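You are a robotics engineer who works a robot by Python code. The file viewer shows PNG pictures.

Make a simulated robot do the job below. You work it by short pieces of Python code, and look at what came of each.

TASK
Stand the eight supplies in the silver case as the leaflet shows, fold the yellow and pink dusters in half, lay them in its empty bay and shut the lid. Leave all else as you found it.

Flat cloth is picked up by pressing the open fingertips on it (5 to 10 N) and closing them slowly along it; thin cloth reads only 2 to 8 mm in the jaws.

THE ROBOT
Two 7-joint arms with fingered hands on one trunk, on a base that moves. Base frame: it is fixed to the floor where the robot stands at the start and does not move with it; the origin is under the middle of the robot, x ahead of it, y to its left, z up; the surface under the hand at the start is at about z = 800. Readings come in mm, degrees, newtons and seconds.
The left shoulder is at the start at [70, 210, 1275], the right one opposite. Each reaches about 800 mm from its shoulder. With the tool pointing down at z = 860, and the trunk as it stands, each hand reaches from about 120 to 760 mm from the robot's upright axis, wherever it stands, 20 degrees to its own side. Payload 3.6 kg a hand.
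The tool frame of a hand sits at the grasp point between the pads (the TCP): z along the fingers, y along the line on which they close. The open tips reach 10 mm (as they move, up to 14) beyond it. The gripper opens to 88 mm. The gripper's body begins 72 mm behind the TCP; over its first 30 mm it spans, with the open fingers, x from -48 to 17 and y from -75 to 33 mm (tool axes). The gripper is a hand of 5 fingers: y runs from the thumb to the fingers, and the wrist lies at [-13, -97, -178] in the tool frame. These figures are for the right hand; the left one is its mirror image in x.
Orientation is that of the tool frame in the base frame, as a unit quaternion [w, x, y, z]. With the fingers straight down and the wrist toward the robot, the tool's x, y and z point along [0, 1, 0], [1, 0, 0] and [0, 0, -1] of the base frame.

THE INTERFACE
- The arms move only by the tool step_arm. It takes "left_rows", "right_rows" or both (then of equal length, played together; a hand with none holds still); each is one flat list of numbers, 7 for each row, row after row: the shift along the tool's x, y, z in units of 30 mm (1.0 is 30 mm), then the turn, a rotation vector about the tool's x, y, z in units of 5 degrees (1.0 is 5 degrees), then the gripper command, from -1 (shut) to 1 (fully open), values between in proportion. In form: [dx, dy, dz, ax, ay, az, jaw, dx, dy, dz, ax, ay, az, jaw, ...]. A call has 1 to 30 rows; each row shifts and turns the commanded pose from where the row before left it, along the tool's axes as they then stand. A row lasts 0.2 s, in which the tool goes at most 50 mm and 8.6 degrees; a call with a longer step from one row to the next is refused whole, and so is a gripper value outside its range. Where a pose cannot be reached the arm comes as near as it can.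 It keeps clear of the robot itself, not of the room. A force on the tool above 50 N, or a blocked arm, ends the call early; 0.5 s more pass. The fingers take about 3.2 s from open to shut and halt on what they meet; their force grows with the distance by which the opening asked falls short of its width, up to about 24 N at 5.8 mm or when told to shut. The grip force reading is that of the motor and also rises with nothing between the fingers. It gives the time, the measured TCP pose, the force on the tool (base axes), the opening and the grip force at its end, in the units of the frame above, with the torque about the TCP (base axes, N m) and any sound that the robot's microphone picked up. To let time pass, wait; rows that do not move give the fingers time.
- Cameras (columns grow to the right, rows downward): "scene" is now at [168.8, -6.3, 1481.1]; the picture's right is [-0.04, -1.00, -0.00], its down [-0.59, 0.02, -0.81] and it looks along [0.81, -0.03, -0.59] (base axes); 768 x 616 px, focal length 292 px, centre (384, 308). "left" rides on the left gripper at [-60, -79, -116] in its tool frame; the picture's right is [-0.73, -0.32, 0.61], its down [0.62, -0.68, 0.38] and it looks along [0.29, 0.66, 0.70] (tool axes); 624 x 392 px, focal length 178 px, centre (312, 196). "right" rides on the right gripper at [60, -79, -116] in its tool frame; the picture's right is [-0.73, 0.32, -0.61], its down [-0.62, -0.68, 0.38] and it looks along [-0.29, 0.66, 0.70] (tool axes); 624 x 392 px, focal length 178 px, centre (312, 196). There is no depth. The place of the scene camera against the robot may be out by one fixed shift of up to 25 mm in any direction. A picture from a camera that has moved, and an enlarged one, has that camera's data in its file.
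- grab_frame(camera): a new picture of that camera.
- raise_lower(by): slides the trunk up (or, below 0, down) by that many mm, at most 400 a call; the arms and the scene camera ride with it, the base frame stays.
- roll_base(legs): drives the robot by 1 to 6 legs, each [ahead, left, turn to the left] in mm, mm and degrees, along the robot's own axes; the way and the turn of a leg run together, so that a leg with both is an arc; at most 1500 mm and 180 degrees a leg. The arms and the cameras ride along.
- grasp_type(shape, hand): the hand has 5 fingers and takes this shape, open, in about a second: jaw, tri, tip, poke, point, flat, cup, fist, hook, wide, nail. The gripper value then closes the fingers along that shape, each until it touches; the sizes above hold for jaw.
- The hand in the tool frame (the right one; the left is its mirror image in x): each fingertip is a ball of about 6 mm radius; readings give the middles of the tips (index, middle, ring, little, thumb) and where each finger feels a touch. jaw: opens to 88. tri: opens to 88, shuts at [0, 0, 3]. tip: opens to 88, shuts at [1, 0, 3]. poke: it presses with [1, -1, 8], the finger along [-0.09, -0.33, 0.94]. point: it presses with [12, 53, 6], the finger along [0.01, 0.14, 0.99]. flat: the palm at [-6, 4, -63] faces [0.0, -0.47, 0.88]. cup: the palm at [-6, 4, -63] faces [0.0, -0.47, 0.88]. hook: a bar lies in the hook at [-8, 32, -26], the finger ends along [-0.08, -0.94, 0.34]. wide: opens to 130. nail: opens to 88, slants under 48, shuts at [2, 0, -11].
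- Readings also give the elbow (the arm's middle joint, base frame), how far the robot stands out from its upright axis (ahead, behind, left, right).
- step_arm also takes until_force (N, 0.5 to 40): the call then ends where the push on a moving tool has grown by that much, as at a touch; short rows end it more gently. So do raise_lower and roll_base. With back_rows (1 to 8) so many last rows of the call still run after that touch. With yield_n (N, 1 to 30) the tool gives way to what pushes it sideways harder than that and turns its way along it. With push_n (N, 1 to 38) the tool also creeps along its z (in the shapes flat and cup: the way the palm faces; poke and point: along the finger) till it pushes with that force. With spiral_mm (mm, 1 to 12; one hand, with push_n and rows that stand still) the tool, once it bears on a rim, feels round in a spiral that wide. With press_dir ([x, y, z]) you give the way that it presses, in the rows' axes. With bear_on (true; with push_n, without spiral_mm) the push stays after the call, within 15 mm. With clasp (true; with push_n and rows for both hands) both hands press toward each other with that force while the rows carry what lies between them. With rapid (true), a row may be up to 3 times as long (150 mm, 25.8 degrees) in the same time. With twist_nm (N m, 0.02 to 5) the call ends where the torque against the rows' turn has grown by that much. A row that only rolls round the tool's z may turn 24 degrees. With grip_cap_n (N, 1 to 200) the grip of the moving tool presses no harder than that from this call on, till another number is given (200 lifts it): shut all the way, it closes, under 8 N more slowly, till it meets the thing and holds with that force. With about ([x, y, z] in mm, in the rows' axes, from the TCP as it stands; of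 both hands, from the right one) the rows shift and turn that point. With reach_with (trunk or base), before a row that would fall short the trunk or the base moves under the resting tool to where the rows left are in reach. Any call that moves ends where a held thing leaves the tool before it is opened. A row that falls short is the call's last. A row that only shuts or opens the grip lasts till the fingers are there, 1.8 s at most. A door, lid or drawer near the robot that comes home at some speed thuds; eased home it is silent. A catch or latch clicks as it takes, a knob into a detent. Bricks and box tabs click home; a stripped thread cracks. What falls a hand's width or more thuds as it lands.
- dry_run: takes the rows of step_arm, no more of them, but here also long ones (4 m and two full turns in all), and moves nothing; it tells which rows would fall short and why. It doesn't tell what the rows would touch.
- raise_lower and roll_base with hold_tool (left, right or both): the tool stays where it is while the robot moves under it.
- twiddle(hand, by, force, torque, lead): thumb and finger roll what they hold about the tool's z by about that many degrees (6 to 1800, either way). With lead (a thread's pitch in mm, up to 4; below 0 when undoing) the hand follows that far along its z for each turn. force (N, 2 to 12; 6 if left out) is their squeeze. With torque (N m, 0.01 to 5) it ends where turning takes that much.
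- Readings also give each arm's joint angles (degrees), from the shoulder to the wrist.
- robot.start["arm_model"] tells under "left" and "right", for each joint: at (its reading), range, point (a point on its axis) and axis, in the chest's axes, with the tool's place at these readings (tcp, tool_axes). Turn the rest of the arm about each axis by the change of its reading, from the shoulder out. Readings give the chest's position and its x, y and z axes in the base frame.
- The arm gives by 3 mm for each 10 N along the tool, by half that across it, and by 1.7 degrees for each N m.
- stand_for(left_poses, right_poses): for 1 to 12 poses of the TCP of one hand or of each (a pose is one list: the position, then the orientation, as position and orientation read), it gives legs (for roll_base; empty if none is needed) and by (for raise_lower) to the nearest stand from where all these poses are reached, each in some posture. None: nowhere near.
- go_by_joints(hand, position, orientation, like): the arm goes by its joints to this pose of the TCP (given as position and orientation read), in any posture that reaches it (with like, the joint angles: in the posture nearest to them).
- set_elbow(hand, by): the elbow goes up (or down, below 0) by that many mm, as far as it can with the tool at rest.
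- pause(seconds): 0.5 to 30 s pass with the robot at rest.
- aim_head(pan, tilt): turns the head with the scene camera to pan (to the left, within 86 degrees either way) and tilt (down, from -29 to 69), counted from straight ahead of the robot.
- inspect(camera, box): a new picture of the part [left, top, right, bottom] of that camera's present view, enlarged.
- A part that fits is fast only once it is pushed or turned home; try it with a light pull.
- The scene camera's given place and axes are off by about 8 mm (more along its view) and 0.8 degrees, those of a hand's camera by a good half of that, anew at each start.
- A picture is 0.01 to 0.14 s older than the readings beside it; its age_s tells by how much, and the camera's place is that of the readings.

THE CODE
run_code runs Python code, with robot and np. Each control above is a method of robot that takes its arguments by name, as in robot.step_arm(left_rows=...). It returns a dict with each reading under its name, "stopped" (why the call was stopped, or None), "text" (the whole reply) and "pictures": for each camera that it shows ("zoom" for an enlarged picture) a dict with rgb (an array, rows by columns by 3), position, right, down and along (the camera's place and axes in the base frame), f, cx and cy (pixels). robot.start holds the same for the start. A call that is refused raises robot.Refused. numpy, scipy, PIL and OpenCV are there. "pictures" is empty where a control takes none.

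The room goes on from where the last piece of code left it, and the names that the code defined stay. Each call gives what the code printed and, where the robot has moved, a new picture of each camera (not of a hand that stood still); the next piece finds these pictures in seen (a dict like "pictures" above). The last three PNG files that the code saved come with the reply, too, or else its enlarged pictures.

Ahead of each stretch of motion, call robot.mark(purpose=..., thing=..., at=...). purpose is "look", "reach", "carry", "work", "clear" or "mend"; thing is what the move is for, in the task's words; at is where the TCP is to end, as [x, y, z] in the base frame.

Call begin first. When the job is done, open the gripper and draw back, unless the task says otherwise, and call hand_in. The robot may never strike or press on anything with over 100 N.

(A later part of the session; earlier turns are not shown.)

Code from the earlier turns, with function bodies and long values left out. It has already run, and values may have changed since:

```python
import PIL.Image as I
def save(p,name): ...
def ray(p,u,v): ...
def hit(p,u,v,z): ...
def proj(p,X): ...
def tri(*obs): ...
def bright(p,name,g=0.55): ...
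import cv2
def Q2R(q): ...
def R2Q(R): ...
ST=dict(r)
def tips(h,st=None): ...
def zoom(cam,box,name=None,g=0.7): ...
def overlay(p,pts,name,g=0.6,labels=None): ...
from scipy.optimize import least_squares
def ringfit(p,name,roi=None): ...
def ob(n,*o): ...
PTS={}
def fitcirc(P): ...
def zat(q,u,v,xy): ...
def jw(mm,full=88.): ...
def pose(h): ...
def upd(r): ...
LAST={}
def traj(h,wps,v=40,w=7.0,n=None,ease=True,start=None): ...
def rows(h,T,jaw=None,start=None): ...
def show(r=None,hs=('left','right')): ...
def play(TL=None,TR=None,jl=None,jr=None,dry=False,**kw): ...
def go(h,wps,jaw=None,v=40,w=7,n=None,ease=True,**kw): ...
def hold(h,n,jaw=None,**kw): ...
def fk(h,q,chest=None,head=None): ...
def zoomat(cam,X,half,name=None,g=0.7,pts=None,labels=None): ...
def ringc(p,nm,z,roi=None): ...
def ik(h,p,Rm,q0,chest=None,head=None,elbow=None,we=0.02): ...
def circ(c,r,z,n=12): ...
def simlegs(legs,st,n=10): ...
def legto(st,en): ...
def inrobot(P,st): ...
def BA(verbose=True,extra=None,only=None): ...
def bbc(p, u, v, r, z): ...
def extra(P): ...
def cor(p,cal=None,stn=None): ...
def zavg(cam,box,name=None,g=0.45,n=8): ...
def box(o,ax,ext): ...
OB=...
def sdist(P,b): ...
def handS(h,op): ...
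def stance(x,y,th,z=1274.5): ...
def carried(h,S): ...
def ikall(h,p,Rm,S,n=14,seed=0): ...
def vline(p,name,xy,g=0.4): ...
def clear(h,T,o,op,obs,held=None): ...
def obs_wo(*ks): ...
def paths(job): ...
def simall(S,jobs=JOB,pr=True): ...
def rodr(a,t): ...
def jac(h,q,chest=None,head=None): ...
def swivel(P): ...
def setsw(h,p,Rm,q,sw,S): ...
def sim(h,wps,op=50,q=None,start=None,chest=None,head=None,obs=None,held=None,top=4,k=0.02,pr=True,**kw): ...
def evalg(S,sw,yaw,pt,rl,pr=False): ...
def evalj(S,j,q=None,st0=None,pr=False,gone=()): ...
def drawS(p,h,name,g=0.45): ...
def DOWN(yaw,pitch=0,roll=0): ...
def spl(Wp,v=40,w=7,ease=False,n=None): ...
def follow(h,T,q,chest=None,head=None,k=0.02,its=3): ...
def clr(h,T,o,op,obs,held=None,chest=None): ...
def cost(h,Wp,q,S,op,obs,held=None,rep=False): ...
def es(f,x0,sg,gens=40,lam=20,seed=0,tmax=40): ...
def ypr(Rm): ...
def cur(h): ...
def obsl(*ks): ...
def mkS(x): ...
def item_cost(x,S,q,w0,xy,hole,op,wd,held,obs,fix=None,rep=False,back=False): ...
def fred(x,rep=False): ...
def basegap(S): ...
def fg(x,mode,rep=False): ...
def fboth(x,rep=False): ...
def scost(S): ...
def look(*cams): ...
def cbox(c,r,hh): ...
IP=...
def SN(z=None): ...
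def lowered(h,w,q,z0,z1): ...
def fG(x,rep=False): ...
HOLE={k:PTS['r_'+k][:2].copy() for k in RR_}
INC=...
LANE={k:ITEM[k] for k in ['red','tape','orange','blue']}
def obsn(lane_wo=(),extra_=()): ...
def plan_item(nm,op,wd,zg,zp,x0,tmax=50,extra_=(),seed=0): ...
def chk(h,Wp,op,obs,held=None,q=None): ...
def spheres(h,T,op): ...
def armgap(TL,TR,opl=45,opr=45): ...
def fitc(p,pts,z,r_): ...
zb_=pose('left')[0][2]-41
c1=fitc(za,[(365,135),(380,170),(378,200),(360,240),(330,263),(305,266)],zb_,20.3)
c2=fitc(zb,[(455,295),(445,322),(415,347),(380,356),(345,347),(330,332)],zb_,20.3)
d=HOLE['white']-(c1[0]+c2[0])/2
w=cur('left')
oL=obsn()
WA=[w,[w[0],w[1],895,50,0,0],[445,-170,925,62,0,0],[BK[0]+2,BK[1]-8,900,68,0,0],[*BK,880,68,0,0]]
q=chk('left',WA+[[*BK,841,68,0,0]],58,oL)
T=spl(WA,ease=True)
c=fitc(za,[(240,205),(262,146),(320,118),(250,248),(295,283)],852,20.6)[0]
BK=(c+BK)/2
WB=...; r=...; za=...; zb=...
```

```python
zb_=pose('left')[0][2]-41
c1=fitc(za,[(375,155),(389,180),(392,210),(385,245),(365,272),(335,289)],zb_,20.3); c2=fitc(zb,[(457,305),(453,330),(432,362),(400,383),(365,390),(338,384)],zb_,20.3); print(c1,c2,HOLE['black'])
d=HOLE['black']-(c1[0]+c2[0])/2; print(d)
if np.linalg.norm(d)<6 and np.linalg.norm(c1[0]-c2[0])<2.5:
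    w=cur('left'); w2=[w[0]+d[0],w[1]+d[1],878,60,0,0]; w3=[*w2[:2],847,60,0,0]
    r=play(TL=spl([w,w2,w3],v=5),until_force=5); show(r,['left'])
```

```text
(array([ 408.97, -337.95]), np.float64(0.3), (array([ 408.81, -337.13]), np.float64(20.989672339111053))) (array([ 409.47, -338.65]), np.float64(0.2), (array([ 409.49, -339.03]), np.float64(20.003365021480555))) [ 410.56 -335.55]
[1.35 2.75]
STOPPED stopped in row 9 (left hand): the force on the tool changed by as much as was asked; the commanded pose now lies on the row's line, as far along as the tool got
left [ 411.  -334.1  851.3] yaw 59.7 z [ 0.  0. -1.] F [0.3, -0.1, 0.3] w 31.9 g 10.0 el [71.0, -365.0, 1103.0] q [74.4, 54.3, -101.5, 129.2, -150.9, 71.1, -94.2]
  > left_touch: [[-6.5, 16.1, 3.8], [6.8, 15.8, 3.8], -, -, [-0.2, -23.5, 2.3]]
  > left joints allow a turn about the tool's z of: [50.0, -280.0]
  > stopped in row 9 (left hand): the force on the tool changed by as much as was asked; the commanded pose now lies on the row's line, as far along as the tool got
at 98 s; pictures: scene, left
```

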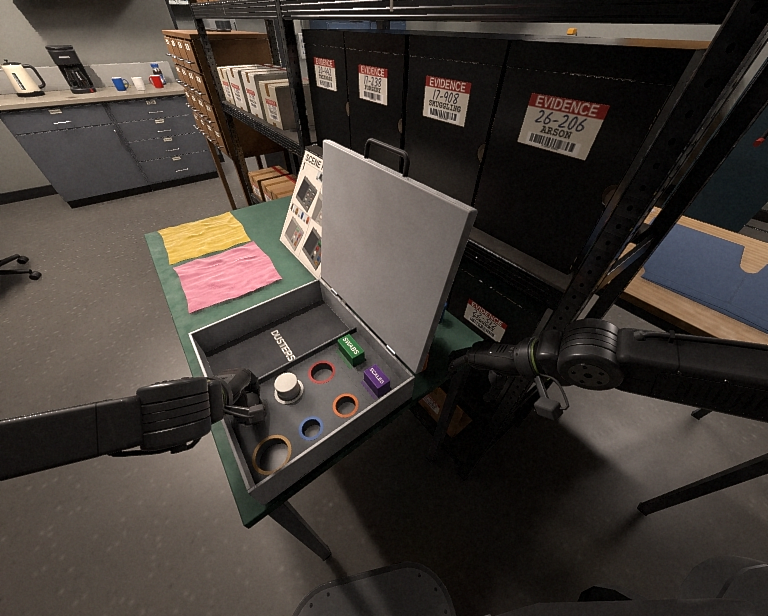

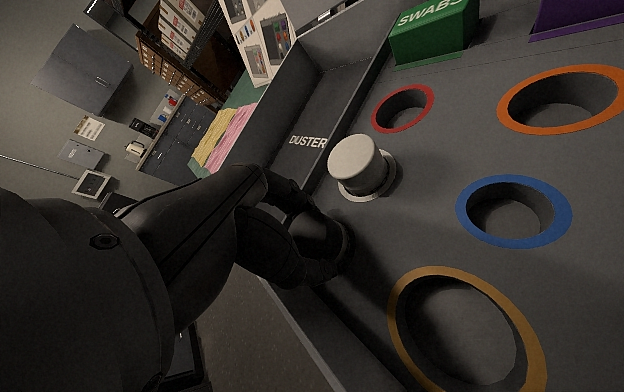

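```python
INC['black']=cbox(HOLE['black'],21,62)
pt,rl=7,3; xy=IP['red']
WA=[cur('right'),[775,-500,900,104,7,4],[803,-410,925,106,pt,rl],[xy[0]+8,xy[1]-10,895,120,pt,rl],[*xy,872,121,pt,rl]]
q=chk('right',WA+[[*xy,842,121,pt,rl]],58,obsn(('red',)))
TR=spl(WA,v=35,ease=True); o=follow('right',TR,ST['right_joint angles'],SN()['chest'],SN()['head']); D,nm=clr('right',TR,o,58,obsn(('red',)))
print(D['lid'][:,-7:].min(1).round(0),D['post'][:,-7:].min(1).round(0),D['lid'][:,:-7].min(1).round(0))
w=cur('left'); TL=spl([w,[w[0],w[1],895,60,0,0],[370,-300,950,57,0,0],[310,-265,965,55,0,0]],v=32,ease=True)
r=play(TL,TR,jl=jw(48),dry=True)
```

```text
n 10 err 0 jm [ 61.  43.  14.  19.  33.  35. 111.] dq 13 q [ 76.  20. -95.  37. 131. -46. -61.] el [ 763. -609. 1089.] 
       [(12, 'lid', 'knk', 8), (16, 'leaf2', 'knk', 9), (19, 'leaf', 'knk', 9), (26, 'tape', 'thumb', 9), (29, 'leaf3', 'mcp', 9)]
[188. 175. 156. 137. 119. 102.  86.  76.  72.  60.  40.  29.  25.] [115.  95.  69.  52.  43.  33.  34.  36.  36.  51.  71.  86.  94.] [26. 27. 41. 51. 59. 40. 29. 28. 25. 22. 18. 13. 12.]
13 every row is in reach
left fingertips at the last pose, as now bent (base frame): [[327.0, -253.0, 960.0], [314.0, -244.0, 960.0], [290.0, -256.0, 1019.0], [282.0, -251.0, 1023.0], [293.0, -288.0, 961.0]]
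right fingertips at the last pose, as now bent (base frame): [[729.0, -222.0, 873.0], [742.0, -214.0, 873.0], [780.0, -246.0, 917.0], [789.0, -242.0, 921.0], [772.0, -278.0, 865.0]]
at 98 s; pictures: scene
```

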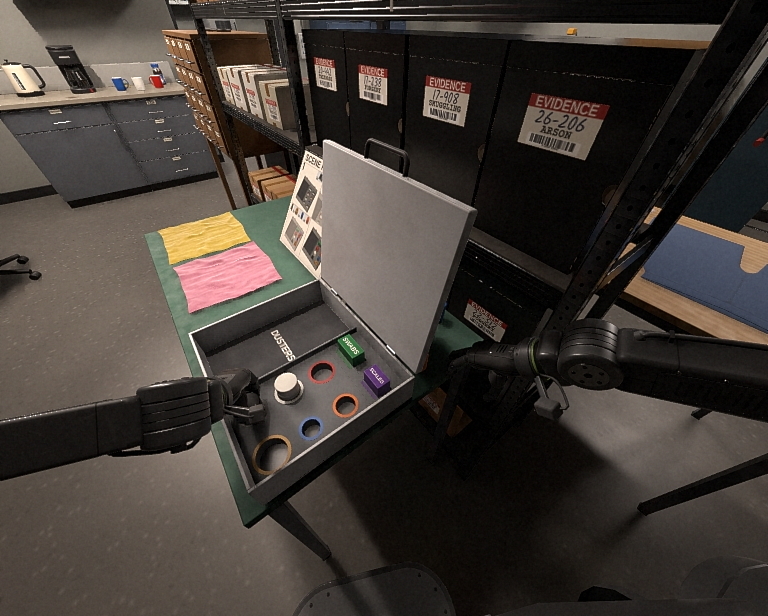

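```python
robot.mark(purpose='clear',thing='black powder jar (supply)',at=[310,-265,965])
r=hold('left',1,jaw=jw(47)); show(r,['left'])
robot.mark(purpose='reach',thing='red powder jar (supply)',at=[753.7,-247.6,842])
r=play(TL,TR,jl=jw(47)); show(r)
za=zoomat('right',[*xy,860],85,'a.png',g=0.45,pts=circ(xy,20.6,852)+list(tips('right')))
zb=zoomat('scene',[450,-340,850],64,'b.png',g=0.55)
```

```text
left [ 410.4 -333.7  850.8] yaw 59.7 z [ 0.  0. -1.] F [0.5, -0.6, 0.4] w 47.8 g 0.0 el [70.0, -365.0, 1103.0] q [74.3, 54.5, -101.5, 129.1, -151.0, 70.9, -94.2]
  > left_mean force: [0.34, -0.45, 0.43]
  > right_mean force: [-0.46, -0.27, 0.69]
  > left joints allow a turn about the tool's z of: [50.0, -280.0]
left [ 310.1 -265.8  965.2] yaw 55.6 z [-0. -0. -1.] F [0.6, 0.4, -0.1] w 47.5 g 0.0 el [-34.0, -431.0, 1165.0] q [92.1, 79.0, -96.5, 129.8, -120.7, 60.9, -128.3]
right [ 754.6 -247.6  871.9] yaw 120.7 z [-0.11  0.08 -0.99] F [-1.3, -0.3, 1.0] w 60.3 g 0.0 el [780.0, -620.0, 1108.0] q [79.4, 23.2, -96.0, 44.9, 128.2, -45.6, -54.6]
  > left joints allow a turn about the tool's z of: [20.0, -30.0]
  > right joints allow a turn about the tool's z of: [20.0, -10.0]
at 104 s; pictures: scene, right, left, a.png, b.png
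```

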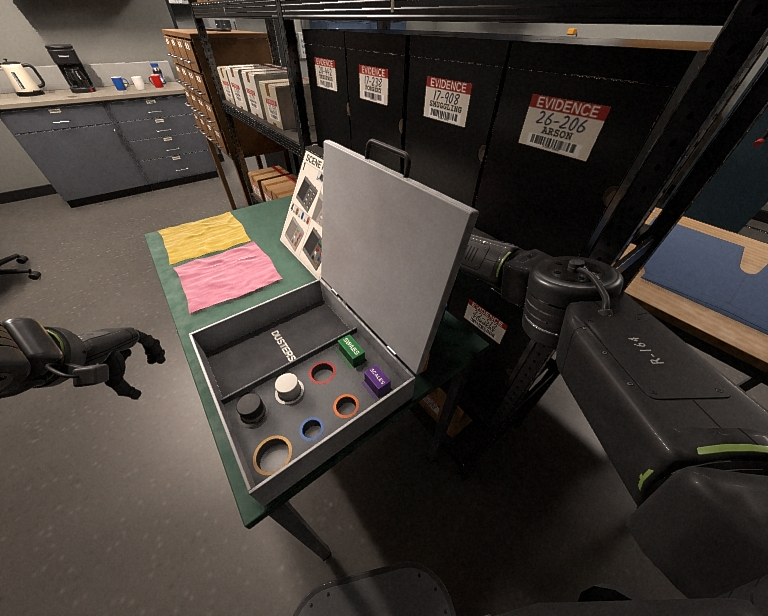

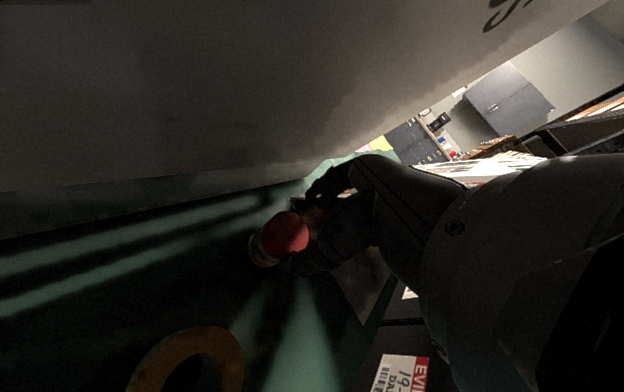

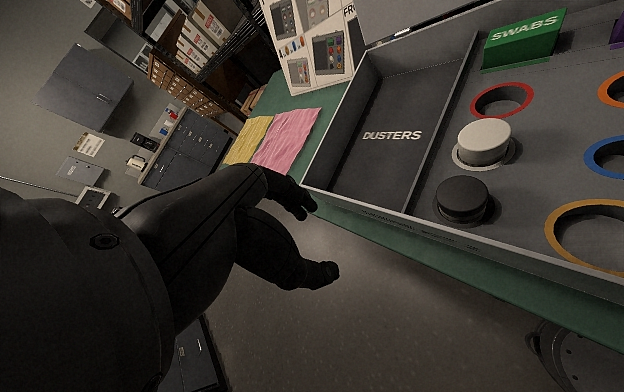

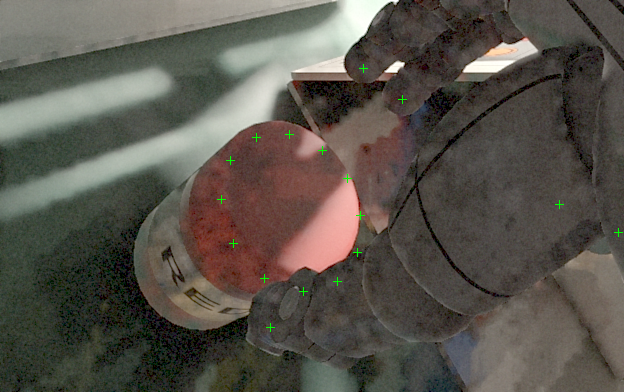

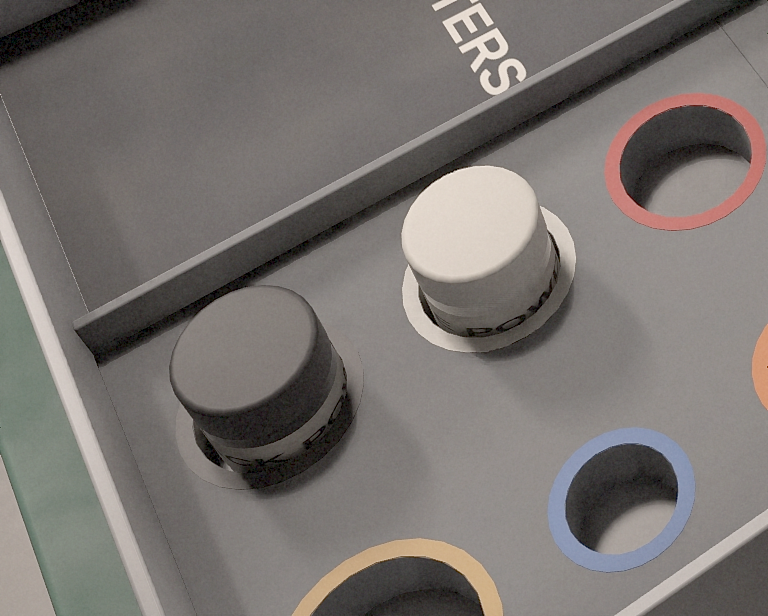

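```python
c1=fitc(za,[(275,121),(310,135),(345,172),(360,215),(352,250)],852,20.6); c2=fitc(za,[(133,262),(145,225),(150,305),(195,330)],800.5,20.3); print(c1,c2)
xy=(c1[0]+c2[0])/2; IP['red']=xy
r=play(TR=spl([cur('right'),[xy[0],xy[1],842,121,pt,rl]],v=10),until_force=7); show(r,['right'])
r=hold('right',1,jaw=-1,grip_cap_n=10); r=hold('right',2); show(r,['right'])
za=zoomat('right',[*xy,845],85,'a.png',g=0.45,pts=circ(xy,20.6,852)+list(tips('right')))
WB=[cur('right'),[xy[0]+8,xy[1]-8,893,120,pt,rl],[788,-410,930,115,pt,rl],[765,-520,925,113,pt,rl],[686,-550,928,119,pt,rl],[596,-505,944,122,pt,rl],[556,-360,915,105,pt,rl],[*HOLE['red'],890,100,pt,rl]]
q=chk('right',WB+[[*HOLE['red'],851,100,pt,rl]],41,obsn(('red',)),[[0,0,20,22],[0,0,5,21]])
T=spl(WB,ease=True); r=play(TR=T,dry=True)
```

```text
(array([ 751.09, -246.48]), np.float64(0.8), (array([ 751.12, -247.87]), np.float64(21.676397051847584))) (array([ 751.11, -247.06]), np.float64(0.4), (array([ 751.07, -248.1 ]), np.float64(19.47826872333287)))
right [ 750.8 -247.4  842.3] yaw 121.2 z [-0.11  0.08 -0.99] F [-0.2, -0.2, 1.3] w 60.3 g 0.0 el [768.0, -614.0, 1089.0] q [75.7, 20.6, -93.8, 40.0, 128.2, -45.6, -58.8]
  > right joints allow a turn about the tool's z of: [20.0, -10.0]
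right [ 750.9 -247.1  842.5] yaw 121.3 z [-0.11  0.08 -0.99] F [-0.4, -0.3, 1.2] w 33.3 g 10.2 el [767.0, -613.0, 1089.0] q [75.7, 20.5, -93.8, 39.9, 128.2, -45.7, -58.8]
  > left_mean force: [0.73, 0.01, -0.09]
  > right_mean force: [-0.57, -0.15, 1.33]
  > right_touch: [[6.3, 18.4, 3.0], [-5.9, 17.5, 2.6], -, -, [0.9, -23.8, 3.0]]
  > right joints allow a turn about the tool's z of: [20.0, -10.0]
   n 19 err 2 jm [ 79.  48.  40.   5.  38.  31. 113.] dq 13 q [ 73.  30. -98. 105.  36. -47.  59.] el [ 799. -650. 1082.] 
       [(7, 'divider', 'tip', 18), (15, 'lid', 'cam', 0), (23, 'wallR', 'held', 13), (29, 'tape', 'held', 2), (30, 'leaf', 'knk', 0)]
20 every row is in reach
right fingertips at the last pose, as now bent (base frame): [[543.0, -317.0, 889.0], [558.0, -317.0, 889.0], [579.0, -345.0, 942.0], [589.0, -345.0, 945.0], [558.0, -364.0, 885.0]]
at 108 s; pictures: scene, right, a.png
```

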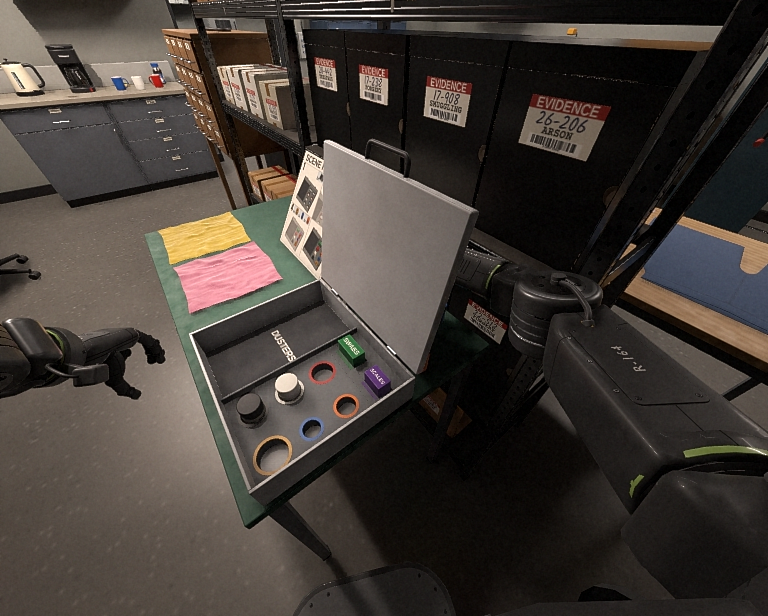

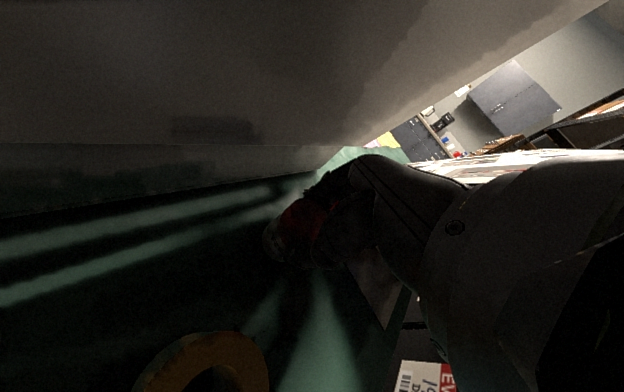

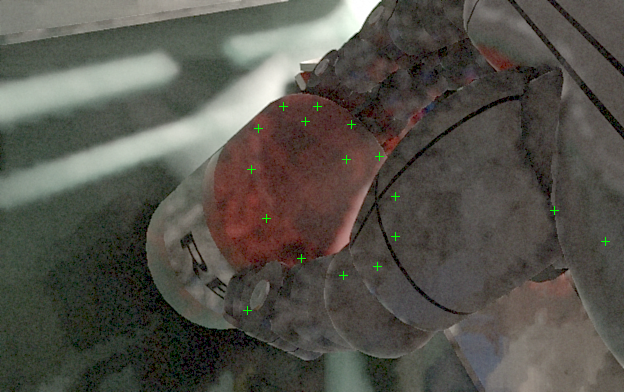

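```python
robot.mark(purpose='carry',thing='red powder jar (supply)',at=[554.5,-338,851])
r=play(TR=T); show(r,['right'])
za=zoomat('right',[*HOLE['red'],850],85,'a.png',g=0.55,pts=circ(HOLE['red'],22.7,831.8))
zb=zoomat('scene',[*HOLE['red'],850],64,'b.png',g=0.6,pts=circ(HOLE['red'],22.7,831.8))
zc_=zoomat('left',[*HOLE['red'],850],64,'c.png',g=0.5,pts=circ(HOLE['red'],22.7,831.8))
```

```text
right [ 553.4 -338.4  890.2] yaw 100.2 z [-0.07  0.11 -0.99] F [-0.1, -0.9, 0.5] w 32.5 g 10.1 el [806.0, -644.0, 1125.0] q [83.7, 29.9, -102.2, 108.7, 42.4, -47.4, 62.5]
  > right_touch: [[6.9, 18.4, 2.7], [-5.3, 15.8, 2.3], -, -, [-0.1, -23.0, 3.2]]
  > right joints allow a turn about the tool's z of: [140.0, -20.0]
at 113 s; pictures: scene, right, a.png, b.png, c.png
```

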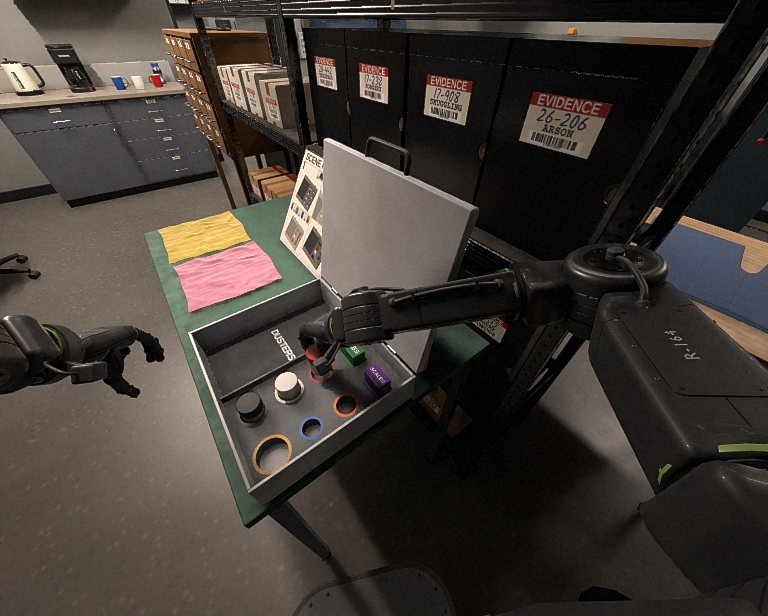

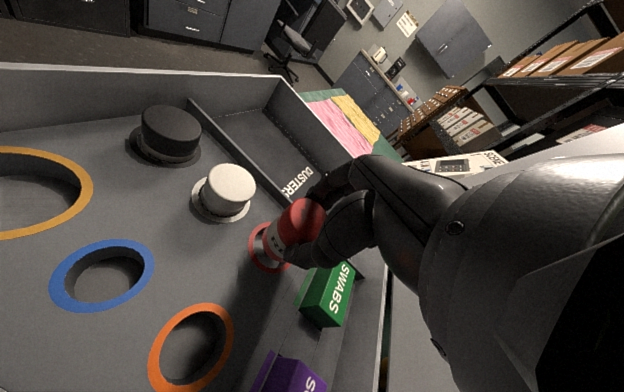

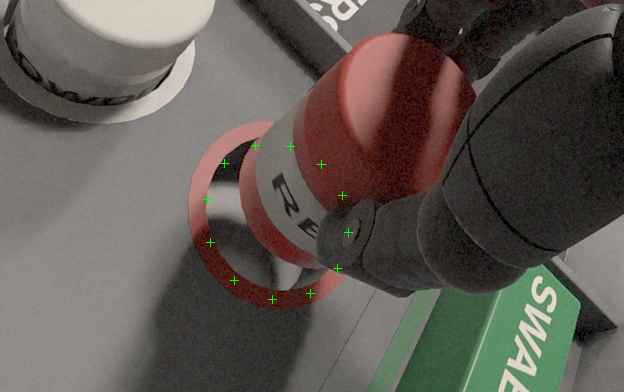

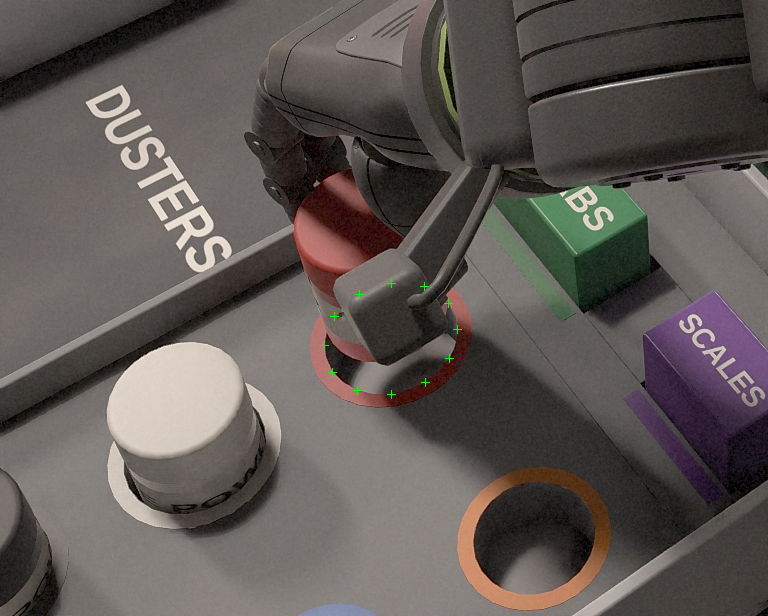

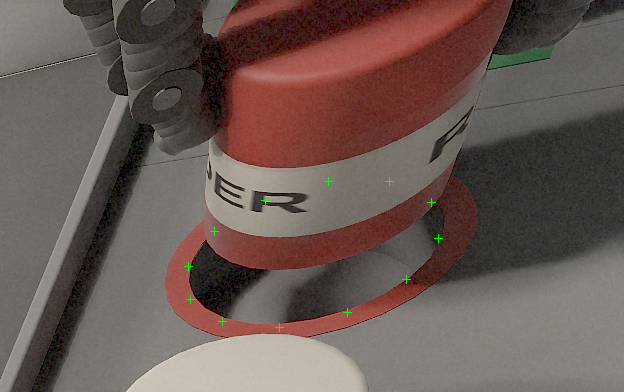

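```python
zb_=pose('right')[0][2]-42.3
h1=fitc(za,[(206,205),(222,160),(250,138),(215,250),(245,281),(280,291),(305,283)],831.8,22.7)
c1=fitc(za,[(241,195),(246,165),(248,228),(275,257),(305,268)],zb_,20.3); c2=fitc(zc_,[(205,228),(215,255),(255,268),(300,268),(360,254),(420,218),(445,190)],zb_,20.3)
c3=fitc(zb,[(322,330),(335,350),(355,359),(372,361)],zb_,20.3)
print(h1,c1,c2,c3,HOLE['red'],sep='\n')
d1,d2=h1[0]-c1[0],HOLE['red']-c2[0]; d=(d1+d2)/2; print(d1,d2)
if np.linalg.norm(d)<6 and np.linalg.norm(d1-d2)<2.5:
    w=cur('right'); w2=[w[0]+d[0],w[1]+d[1],879,100,pt,rl]; w3=[*w2[:2],848,100,pt,rl]
    r=play(TR=spl([w,w2,w3],v=5),until_force=5); show(r,['right'])
```

```text
(array([ 552.81, -336.32]), np.float64(0.8), (array([ 552.6 , -336.72]), np.float64(22.35517631184587)))
(array([ 553.87, -336.83]), np.float64(0.6), (array([ 553.16, -338.91]), np.float64(18.48432104034379)))
(array([ 555.15, -338.97]), np.float64(0.4), (array([ 555.51, -338.94]), np.float64(20.586114743870137)))
(array([ 553.64, -336.93]), np.float64(0.2), (array([ 552.44, -337.33]), np.float64(19.15040850975817)))
[ 554.49 -337.95]
[-1.06  0.51] [-0.66  1.02]
STOPPED stopped in row 9 (right hand): the force on the tool changed by as much as was asked; the commanded pose now lies on the row's line, as far along as the tool got
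right [ 552.3 -337.6  852.3] yaw 99.6 z [-0.08  0.11 -0.99] F [-0.3, -0.1, 2.6] w 32.6 g 9.2 el [800.0, -643.0, 1101.0] q [78.7, 28.8, -103.4, 105.5, 35.8, -45.1, 65.0]
  > right_touch: [[7.2, 18.7, 2.8], [-6.3, 16.9, 3.1], -, -, [0.4, -22.4, 3.3]]
  > right joints allow a turn about the tool's z of: [140.0, -30.0]
  > stopped in row 9 (right hand): the force on the tool changed by as much as was asked; the commanded pose now lies on the row's line, as far along as the tool got
at 116 s; pictures: scene, right
```

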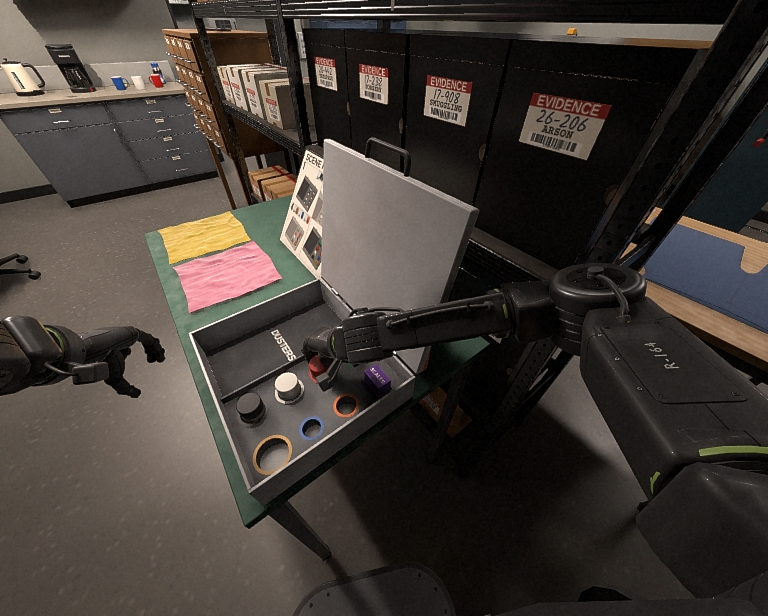

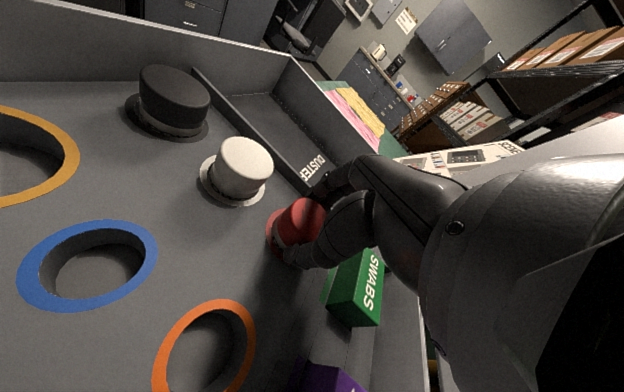

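```python
p0,R0=pose('right')
zt=zoomat('left',p0+[0,-15,20],75,None); zt=zavg('left',[max(0,proj(cor(LAST['left']),p0)[0]-60),0,624,150],None)
im=(255*(np.asarray(zt['rgb'])/255.)**0.42).astype('uint8').copy(); q_=cor(zt)
for y in range(-70,71,10):
    U=np.array([proj(q_,p0+R0@[0,y,z]) for z in (10,-60)]).astype(int); cv2.line(im,tuple(U[0]),tuple(U[1]),(0,255,0) if y%50 else (255,255,0),1)
for z in range(-60,11,10):
    U=np.array([proj(q_,p0+R0@[0,y,z]) for y in (-70,70)]).astype(int); cv2.line(im,tuple(U[0]),tuple(U[1]),(0,255,0) if z%50 else (255,255,0),1)
I.fromarray(im).save('a.png'); print(ST['right_fingertips'])
zt2=zoomat('scene',p0+[0,-15,20],50,'b.png',g=0.5)
```

```text
[[6.1, 20.9, 3.8], [-7.9, 20.3, 3.1], [-21.1, -3.8, -54.5], [-30.9, -5.2, -59.5], [0.4, -27.0, 2.6]]
at 116 s; pictures: a.png, b.png
```

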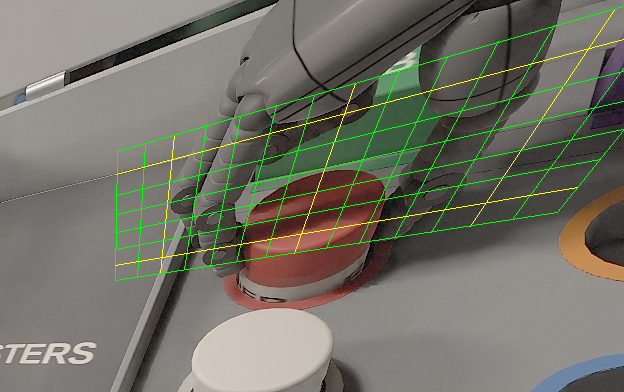

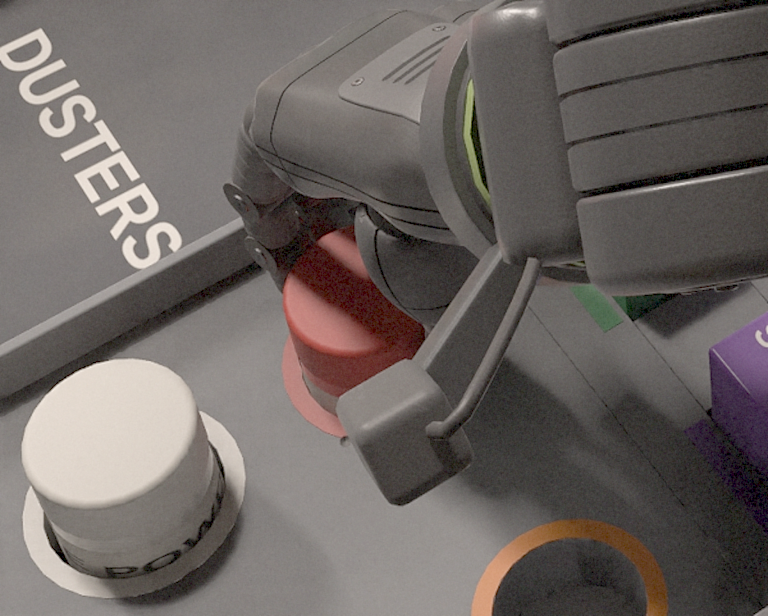

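```python
robot.mark(purpose='clear',thing='red powder jar (supply)',at=[552,-340,895])
r=hold('right',1,jaw=jw(48)); show(r,['right'])
INC['red']=cbox(HOLE['red'],21,62); LANE.pop('red')
def obsi(nm,*wo):
    o=obsn((nm,)); [o.pop(k,None) for k in wo]; return o
xy=IP['tape']; pt,rl=0,2; w=cur('right')
WA=[w,[w[0],w[1]-4,897,102,6,3],[600,-490,925,120,4,3],[680,-555,895,117,2,2],[770,-552,885,107,0,2],[805,-440,905,102,pt,rl],[xy[0]+3,xy[1]-8,885,104,pt,rl],[*xy,868,104,pt,rl]]
q=chk('right',WA+[[*xy,839,104,pt,rl]],66,obsi('tape','red','divider'))
WB=[[*xy,839,104,pt,rl],[xy[0]+3,xy[1]-8,890,104,pt,rl],[802,-450,905,103,pt,rl],[765,-555,895,108,pt,rl],[660,-552,915,122,pt,rl],[540,-495,940,130,pt,rl],[420,-435,925,126,pt,rl],[*HOLE['yellow'],885,124,pt,rl],[*HOLE['yellow'],848,124,pt,rl]]
q=chk('right',WB,45,obsi('tape','divider'),[[0,0,16,27],[0,0,8,25]],q=q)
T=spl(WA,ease=True); r=play(TR=T,dry=True)
```

```text
right [ 552.3 -337.6  852. ] yaw 99.6 z [-0.08  0.11 -0.99] F [-0.7, 0.0, 1.1] w 49.3 g 0.1 el [800.0, -644.0, 1100.0] q [78.6, 28.8, -103.4, 105.5, 35.6, -45.1, 65.1]
  > left_mean force: [0.38, -0.08, -0.2]
  > right_mean force: [-0.36, 0.05, 1.51]
  > right joints allow a turn about the tool's z of: [140.0, -30.0]
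   n 17 err 2 jm [ 74.  53.  29.   6.  63.  35. 111.] dq 10 q [  83.   44. -107.   78.  100.  -31.  -13.] el [ 843. -708. 1127.] 
       [(10, 'lid', 'knk', 8), (28, 'wallR', 'tip', 6), (32, 'wallB', 'tip', 7), (33, 'blue', 'curl', 16), (39, 'orange', 'tip', 11)]
   n 19 err 2 jm [ 77.  39.  37.   5.  64.  25. 118.] dq 8 q [  76.   16. -104.  115.   42.  -53.   54.] el [ 747. -596. 1086.] 
       [(-2, 'wallF', 'knk', 18), (5, 'wallR', 'thumb', 18), (20, 'lid', 'cam', 1), (24, 'black', 'knk', 18), (28, 'orange', 'held', 2)]
19 every row is in reach
right fingertips at the last pose, as now bent (base frame): [[782.0, -317.0, 864.0], [796.0, -314.0, 865.0], [820.0, -344.0, 915.0], [830.0, -344.0, 920.0], [804.0, -375.0, 865.0]]
at 117 s; pictures: scene, right
```

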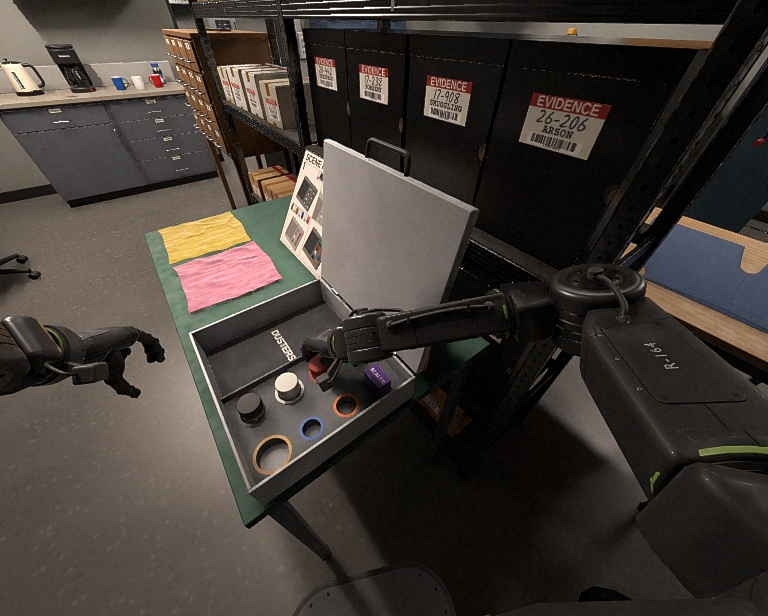

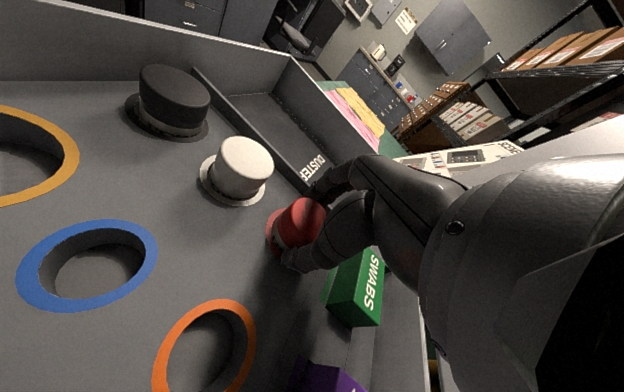

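```python
WA[3][1]=-559; WA[4][1]=-556
T=spl(WA,ease=True); j=[jw(48)]*(len(T)-7)+[jw(67)]*7
robot.mark(purpose='reach',thing='yellow tape roll (supply)',at=[796.4,-346.4,839])
r=play(TR=T,jr=j); show(r,['right'])
za=zoomat('right',[*xy,855],85,'a.png',g=0.45,pts=circ(xy,24.5,848)+list(tips('right')))
zO=zavg('right',[0,200,330,392],'b.png',0.42,4)
```

```text
right [ 796.4 -344.9  868.6] yaw 104.1 z [-0.03 -0.01 -1.  ] F [-0.2, -0.1, -0.5] w 69.3 g 0.0 el [848.0, -711.0, 1150.0] q [89.2, 44.7, -110.6, 80.6, 101.8, -32.5, -11.0]
  > right joints allow a turn about the tool's z of: [0.0, -60.0]
at 122 s; pictures: scene, right, a.png, b.png
```

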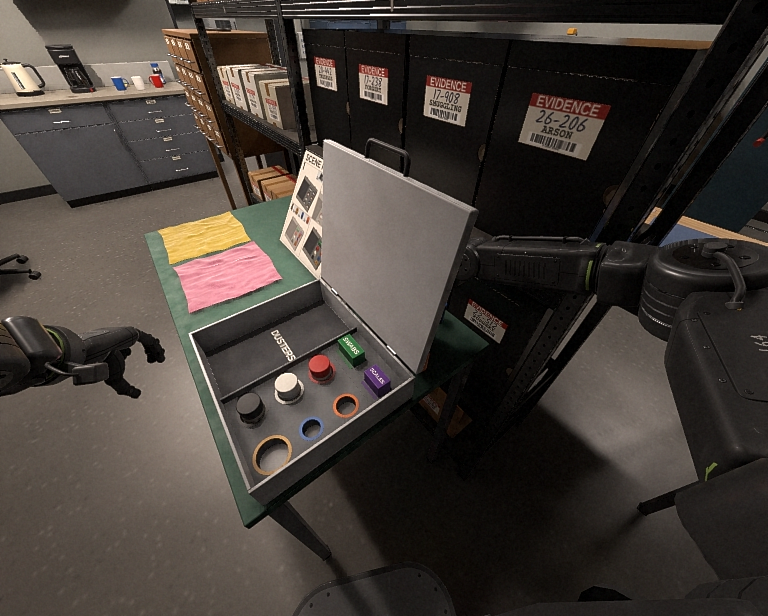

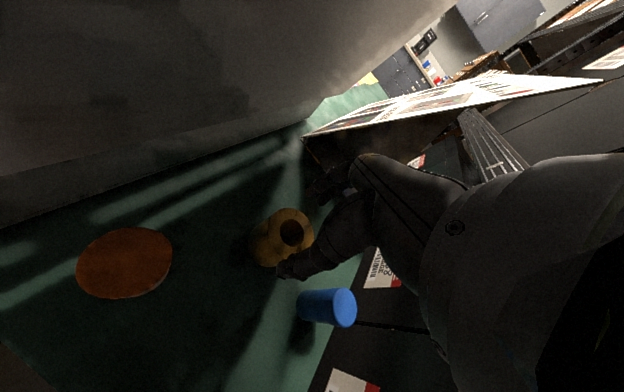

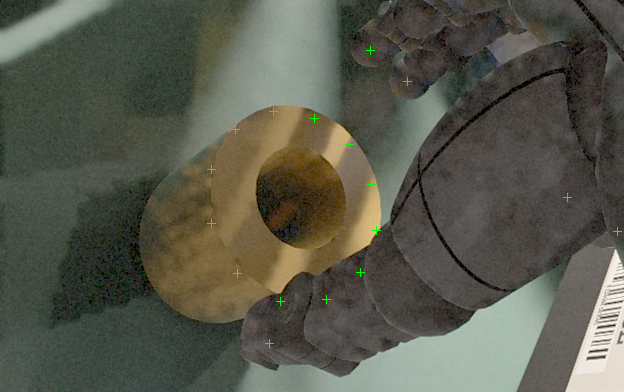

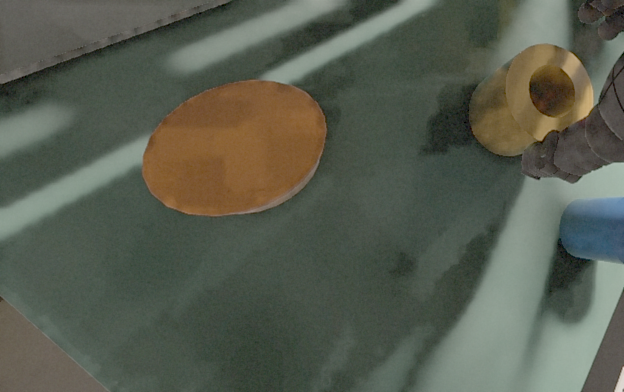

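```python
c1=fitc(za,[(240,120),(288,105),(335,122),(368,160),(381,210),(210,200)],849,24.6); c2=fitc(za,[(139,237),(152,197),(150,282),(180,312),(218,323)],800.5,24.6); print(c1,c2)
xy=(c1[0]+c2[0])/2
print('blue',fitc(LAST['right'],[(345,288),(357,305),(345,327),(333,308)],858,14.5),'orange',fitc(zO,[(143,165),(175,105),(255,80),(310,92),(326,130),(160,200),(210,215)],856,17))
r=play(TR=spl([cur('right'),[xy[0],xy[1]+.8,840,104,pt,rl]],v=10),until_force=7); show(r,['right'])
r=hold('right',1,jaw=-1,grip_cap_n=10); r=hold('right',2); show(r,['right'])
ZG=pose('right')[0][2]-800
if 38<ST['right_width']<50:
    WB=[cur('right'),[xy[0]+3,xy[1]-8,890,104,pt,rl],[802,-450,905,103,pt,rl],[765,-555,895,108,pt,rl],[660,-552,915,122,pt,rl],[540,-495,940,128,pt,rl],[422,-434,925,123,pt,rl],[*HOLE['yellow'],887,120,pt,rl]]
    q=chk('right',WB+[[*HOLE['yellow'],849,120,pt,rl]],45,obsi('tape','divider'),[[0,0,16,27],[0,0,8,25]])
    T=spl(WB,ease=True); r=play(TR=T,dry=True); g_=armgap([pose('left')],T); print(g_.min())
    if 'every row' in r['text'] and g_.min()>25:
        robot.mark(purpose='carry',thing='yellow tape roll (supply)',at=[408.5,-427.6,849])
        r=play(TR=T); show(r,['right'])
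        za=zoomat('right',[*HOLE['yellow'],850],85,'a.png',g=0.55,pts=circ(HOLE['yellow'],26.7,831.8))
        zb=zoomat('scene',[*HOLE['yellow'],850],64,'b.png',g=0.6,pts=circ(HOLE['yellow'],26.7,831.8))
        zc_=zoomat('left',[*HOLE['yellow'],850],110,'c.png',g=0.5,pts=circ(HOLE['yellow'],26.7,831.8))
```

```text
(array([ 795.81, -345.03]), np.float64(0.4), (array([ 796.09, -345.35]), np.float64(24.97508199134789))) (array([ 796.1 , -345.46]), np.float64(0.3), (array([ 795.93, -346.12]), np.float64(24.04617440362134)))
blue (array([ 874.24, -359.82]), np.float64(0.5), (array([ 874.26, -359.81]), np.float64(14.849348562693763))) orange (array([ 738.59, -433.9 ]), np.float64(1.0), (array([ 738.79, -433.84]), np.float64(17.525272395609775)))
right [ 795.9 -343.9  839.5] yaw 104.1 z [-0.04 -0.01 -1.  ] F [0.7, 0.2, -0.1] w 69.3 g 0.0 el [843.0, -704.0, 1136.0] q [85.2, 42.9, -110.7, 77.2, 103.3, -29.4, -14.1]
  > right joints allow a turn about the tool's z of: [0.0, -50.0]
right [ 796.1 -344.3  839.6] yaw 104.1 z [-0.04 -0.   -1.  ] F [0.2, -0.2, 0.4] w 40.2 g 10.2 el [843.0, -704.0, 1137.0] q [85.3, 43.0, -110.8, 77.3, 103.2, -29.3, -14.0]
  > left_mean force: [0.39, -0.08, 0.08]
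  > right_mean force: [0.02, -0.03, 0.18]
  > right_touch: [[7.1, 19.8, 4.4], [-5.9, 18.3, 3.6], -, -, [0.5, -29.2, 2.2]]
  > right joints allow a turn about the tool's z of: [0.0, -50.0]
   n 19 err 1 jm [ 73.  38.  31.   5.  62.  24. 111.] dq 9 q [  77.   15. -106.  115.   39.  -55.   61.] el [ 744. -592. 1094.] 
       [(1, 'wallF', 'knk', 18), (3, 'wallR', 'thumb', 18), (19, 'lid', 'cam', 1), (23, 'black', 'knk', 18), (28, 'orange', 'held', 2)]
20 every row is in reach
right fingertips at the last pose, as now bent (base frame): [[390.0, -412.0, 883.0], [403.0, -405.0, 884.0], [431.0, -420.0, 940.0], [440.0, -415.0, 945.0], [425.0, -456.0, 885.0]]
96.0
right [ 408.9 -427.1  886.7] yaw 120.0 z [-0.03 -0.02 -1.  ] F [-0.3, -0.4, -0.1] w 40.6 g 9.5 el [746.0, -586.0, 1134.0] q [85.2, 14.3, -105.7, 118.4, 45.3, -54.8, 63.3]
  > right_touch: [[7.0, 19.0, 3.6], [-6.2, 18.1, 3.2], -, -, [1.3, -28.5, 2.7]]
  > right joints allow a turn about the tool's z of: [90.0, -30.0]
at 133 s; pictures: scene, right, a.png, b.png, c.png
```

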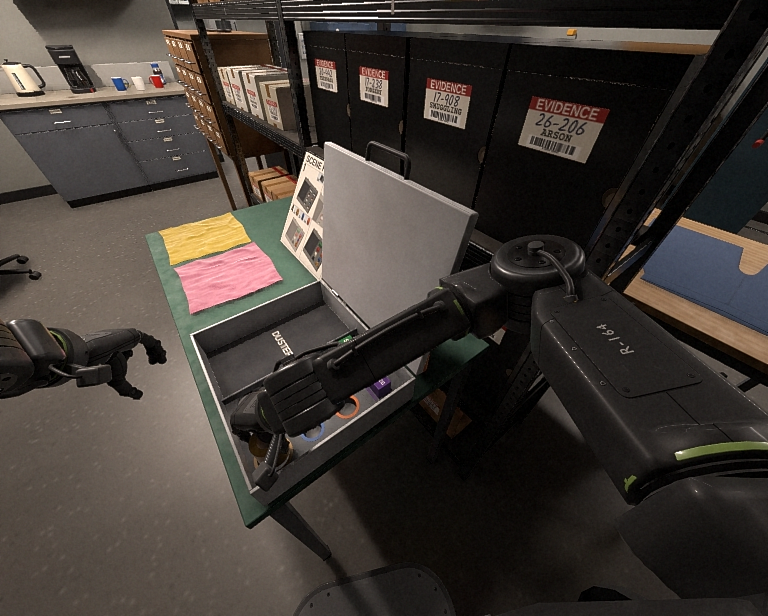

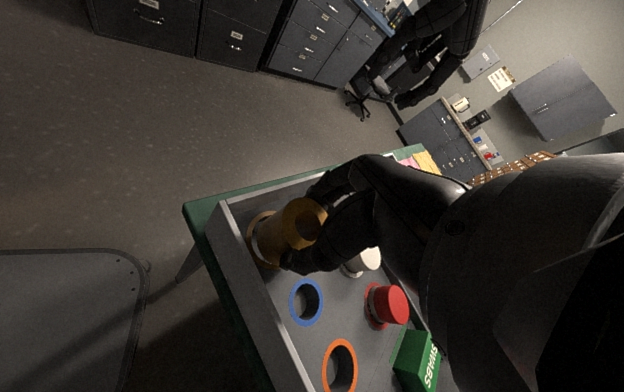

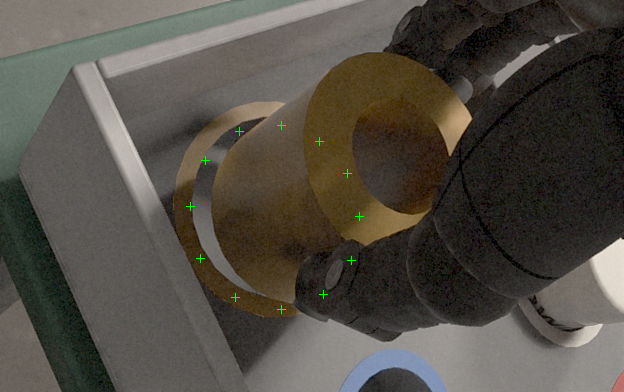

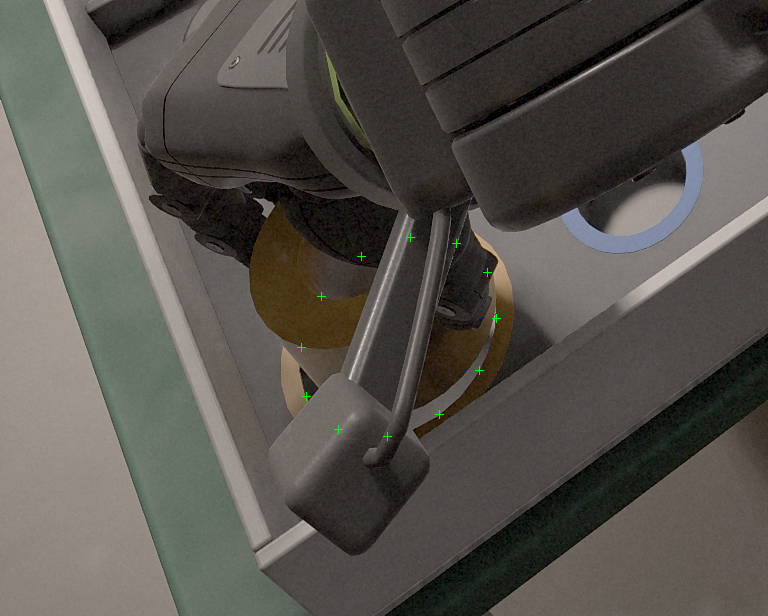

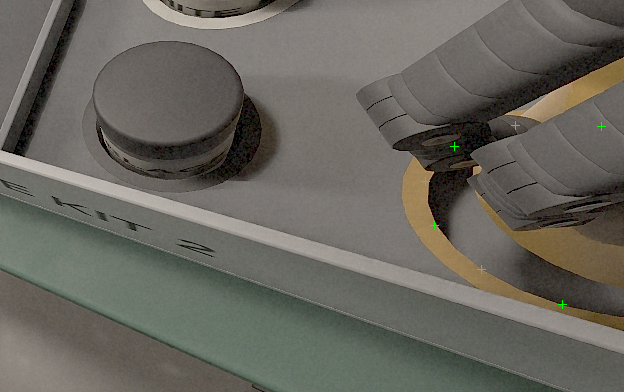

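```python
zb_=pose('right')[0][2]-ZG
h1=fitc(za,[(191,200),(200,165),(225,133),(262,116),(200,245),(228,282),(255,294)],831.8,26.7)
c1=fitc(za,[(212,200),(220,160),(240,135),(222,250),(250,285),(285,301)],zb_,24.6); c2=fitc(zb,[(487,335),(470,370),(440,397),(415,408),(490,295)],zb_,24.6)
print(h1,c1,c2,HOLE['yellow'],sep='\n')
d1,d2=h1[0]-c1[0],HOLE['yellow']-c2[0]; d=(d1+d2)/2; print(d1,d2)
if np.linalg.norm(d)<7 and np.linalg.norm(d1-d2)<2.5:
    w=cur('right'); w2=[w[0]+d[0],w[1]+d[1],877,119,pt,rl]; w3=[*w2[:2],846,119,pt,rl]
    r=play(TR=spl([w,w2,w3],v=5),until_force=5); show(r,['right'])
```

```text
(array([ 406.5 , -426.01]), np.float64(0.3), (array([ 406.52, -425.97]), np.float64(26.73755049730318)))
(array([ 408.97, -430.17]), np.float64(0.4), (array([ 409.2 , -429.16]), np.float64(25.427903399108562)))
(array([ 410.94, -432.62]), np.float64(0.7), (array([ 412.86, -436.4 ]), np.float64(20.945532040089653)))
[ 408.54 -427.62]
[-2.47  4.16] [-2.4  5. ]
STOPPED stopped in row 9 (right hand): the force on the tool changed by as much as was asked; the commanded pose now lies on the row's line, as far along as the tool got
right [ 405.7 -422.4  849.2] yaw 118.9 z [-0.03 -0.02 -1.  ] F [0.1, -0.3, 1.5] w 41.0 g 10.0 el [738.0, -586.0, 1105.0] q [79.9, 12.9, -107.7, 114.3, 39.5, -53.8, 64.2]
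  > right_touch: [[7.5, 18.3, 4.1], [-5.9, 18.1, 3.4], -, -, [-0.8, -30.3, 2.2]]
  > right joints allow a turn about the tool's z of: [90.0, -30.0]
  > stopped in row 9 (right hand): the force on the tool changed by as much as was asked; the commanded pose now lies on the row's line, as far along as the tool got
at 136 s; pictures: scene, right
```

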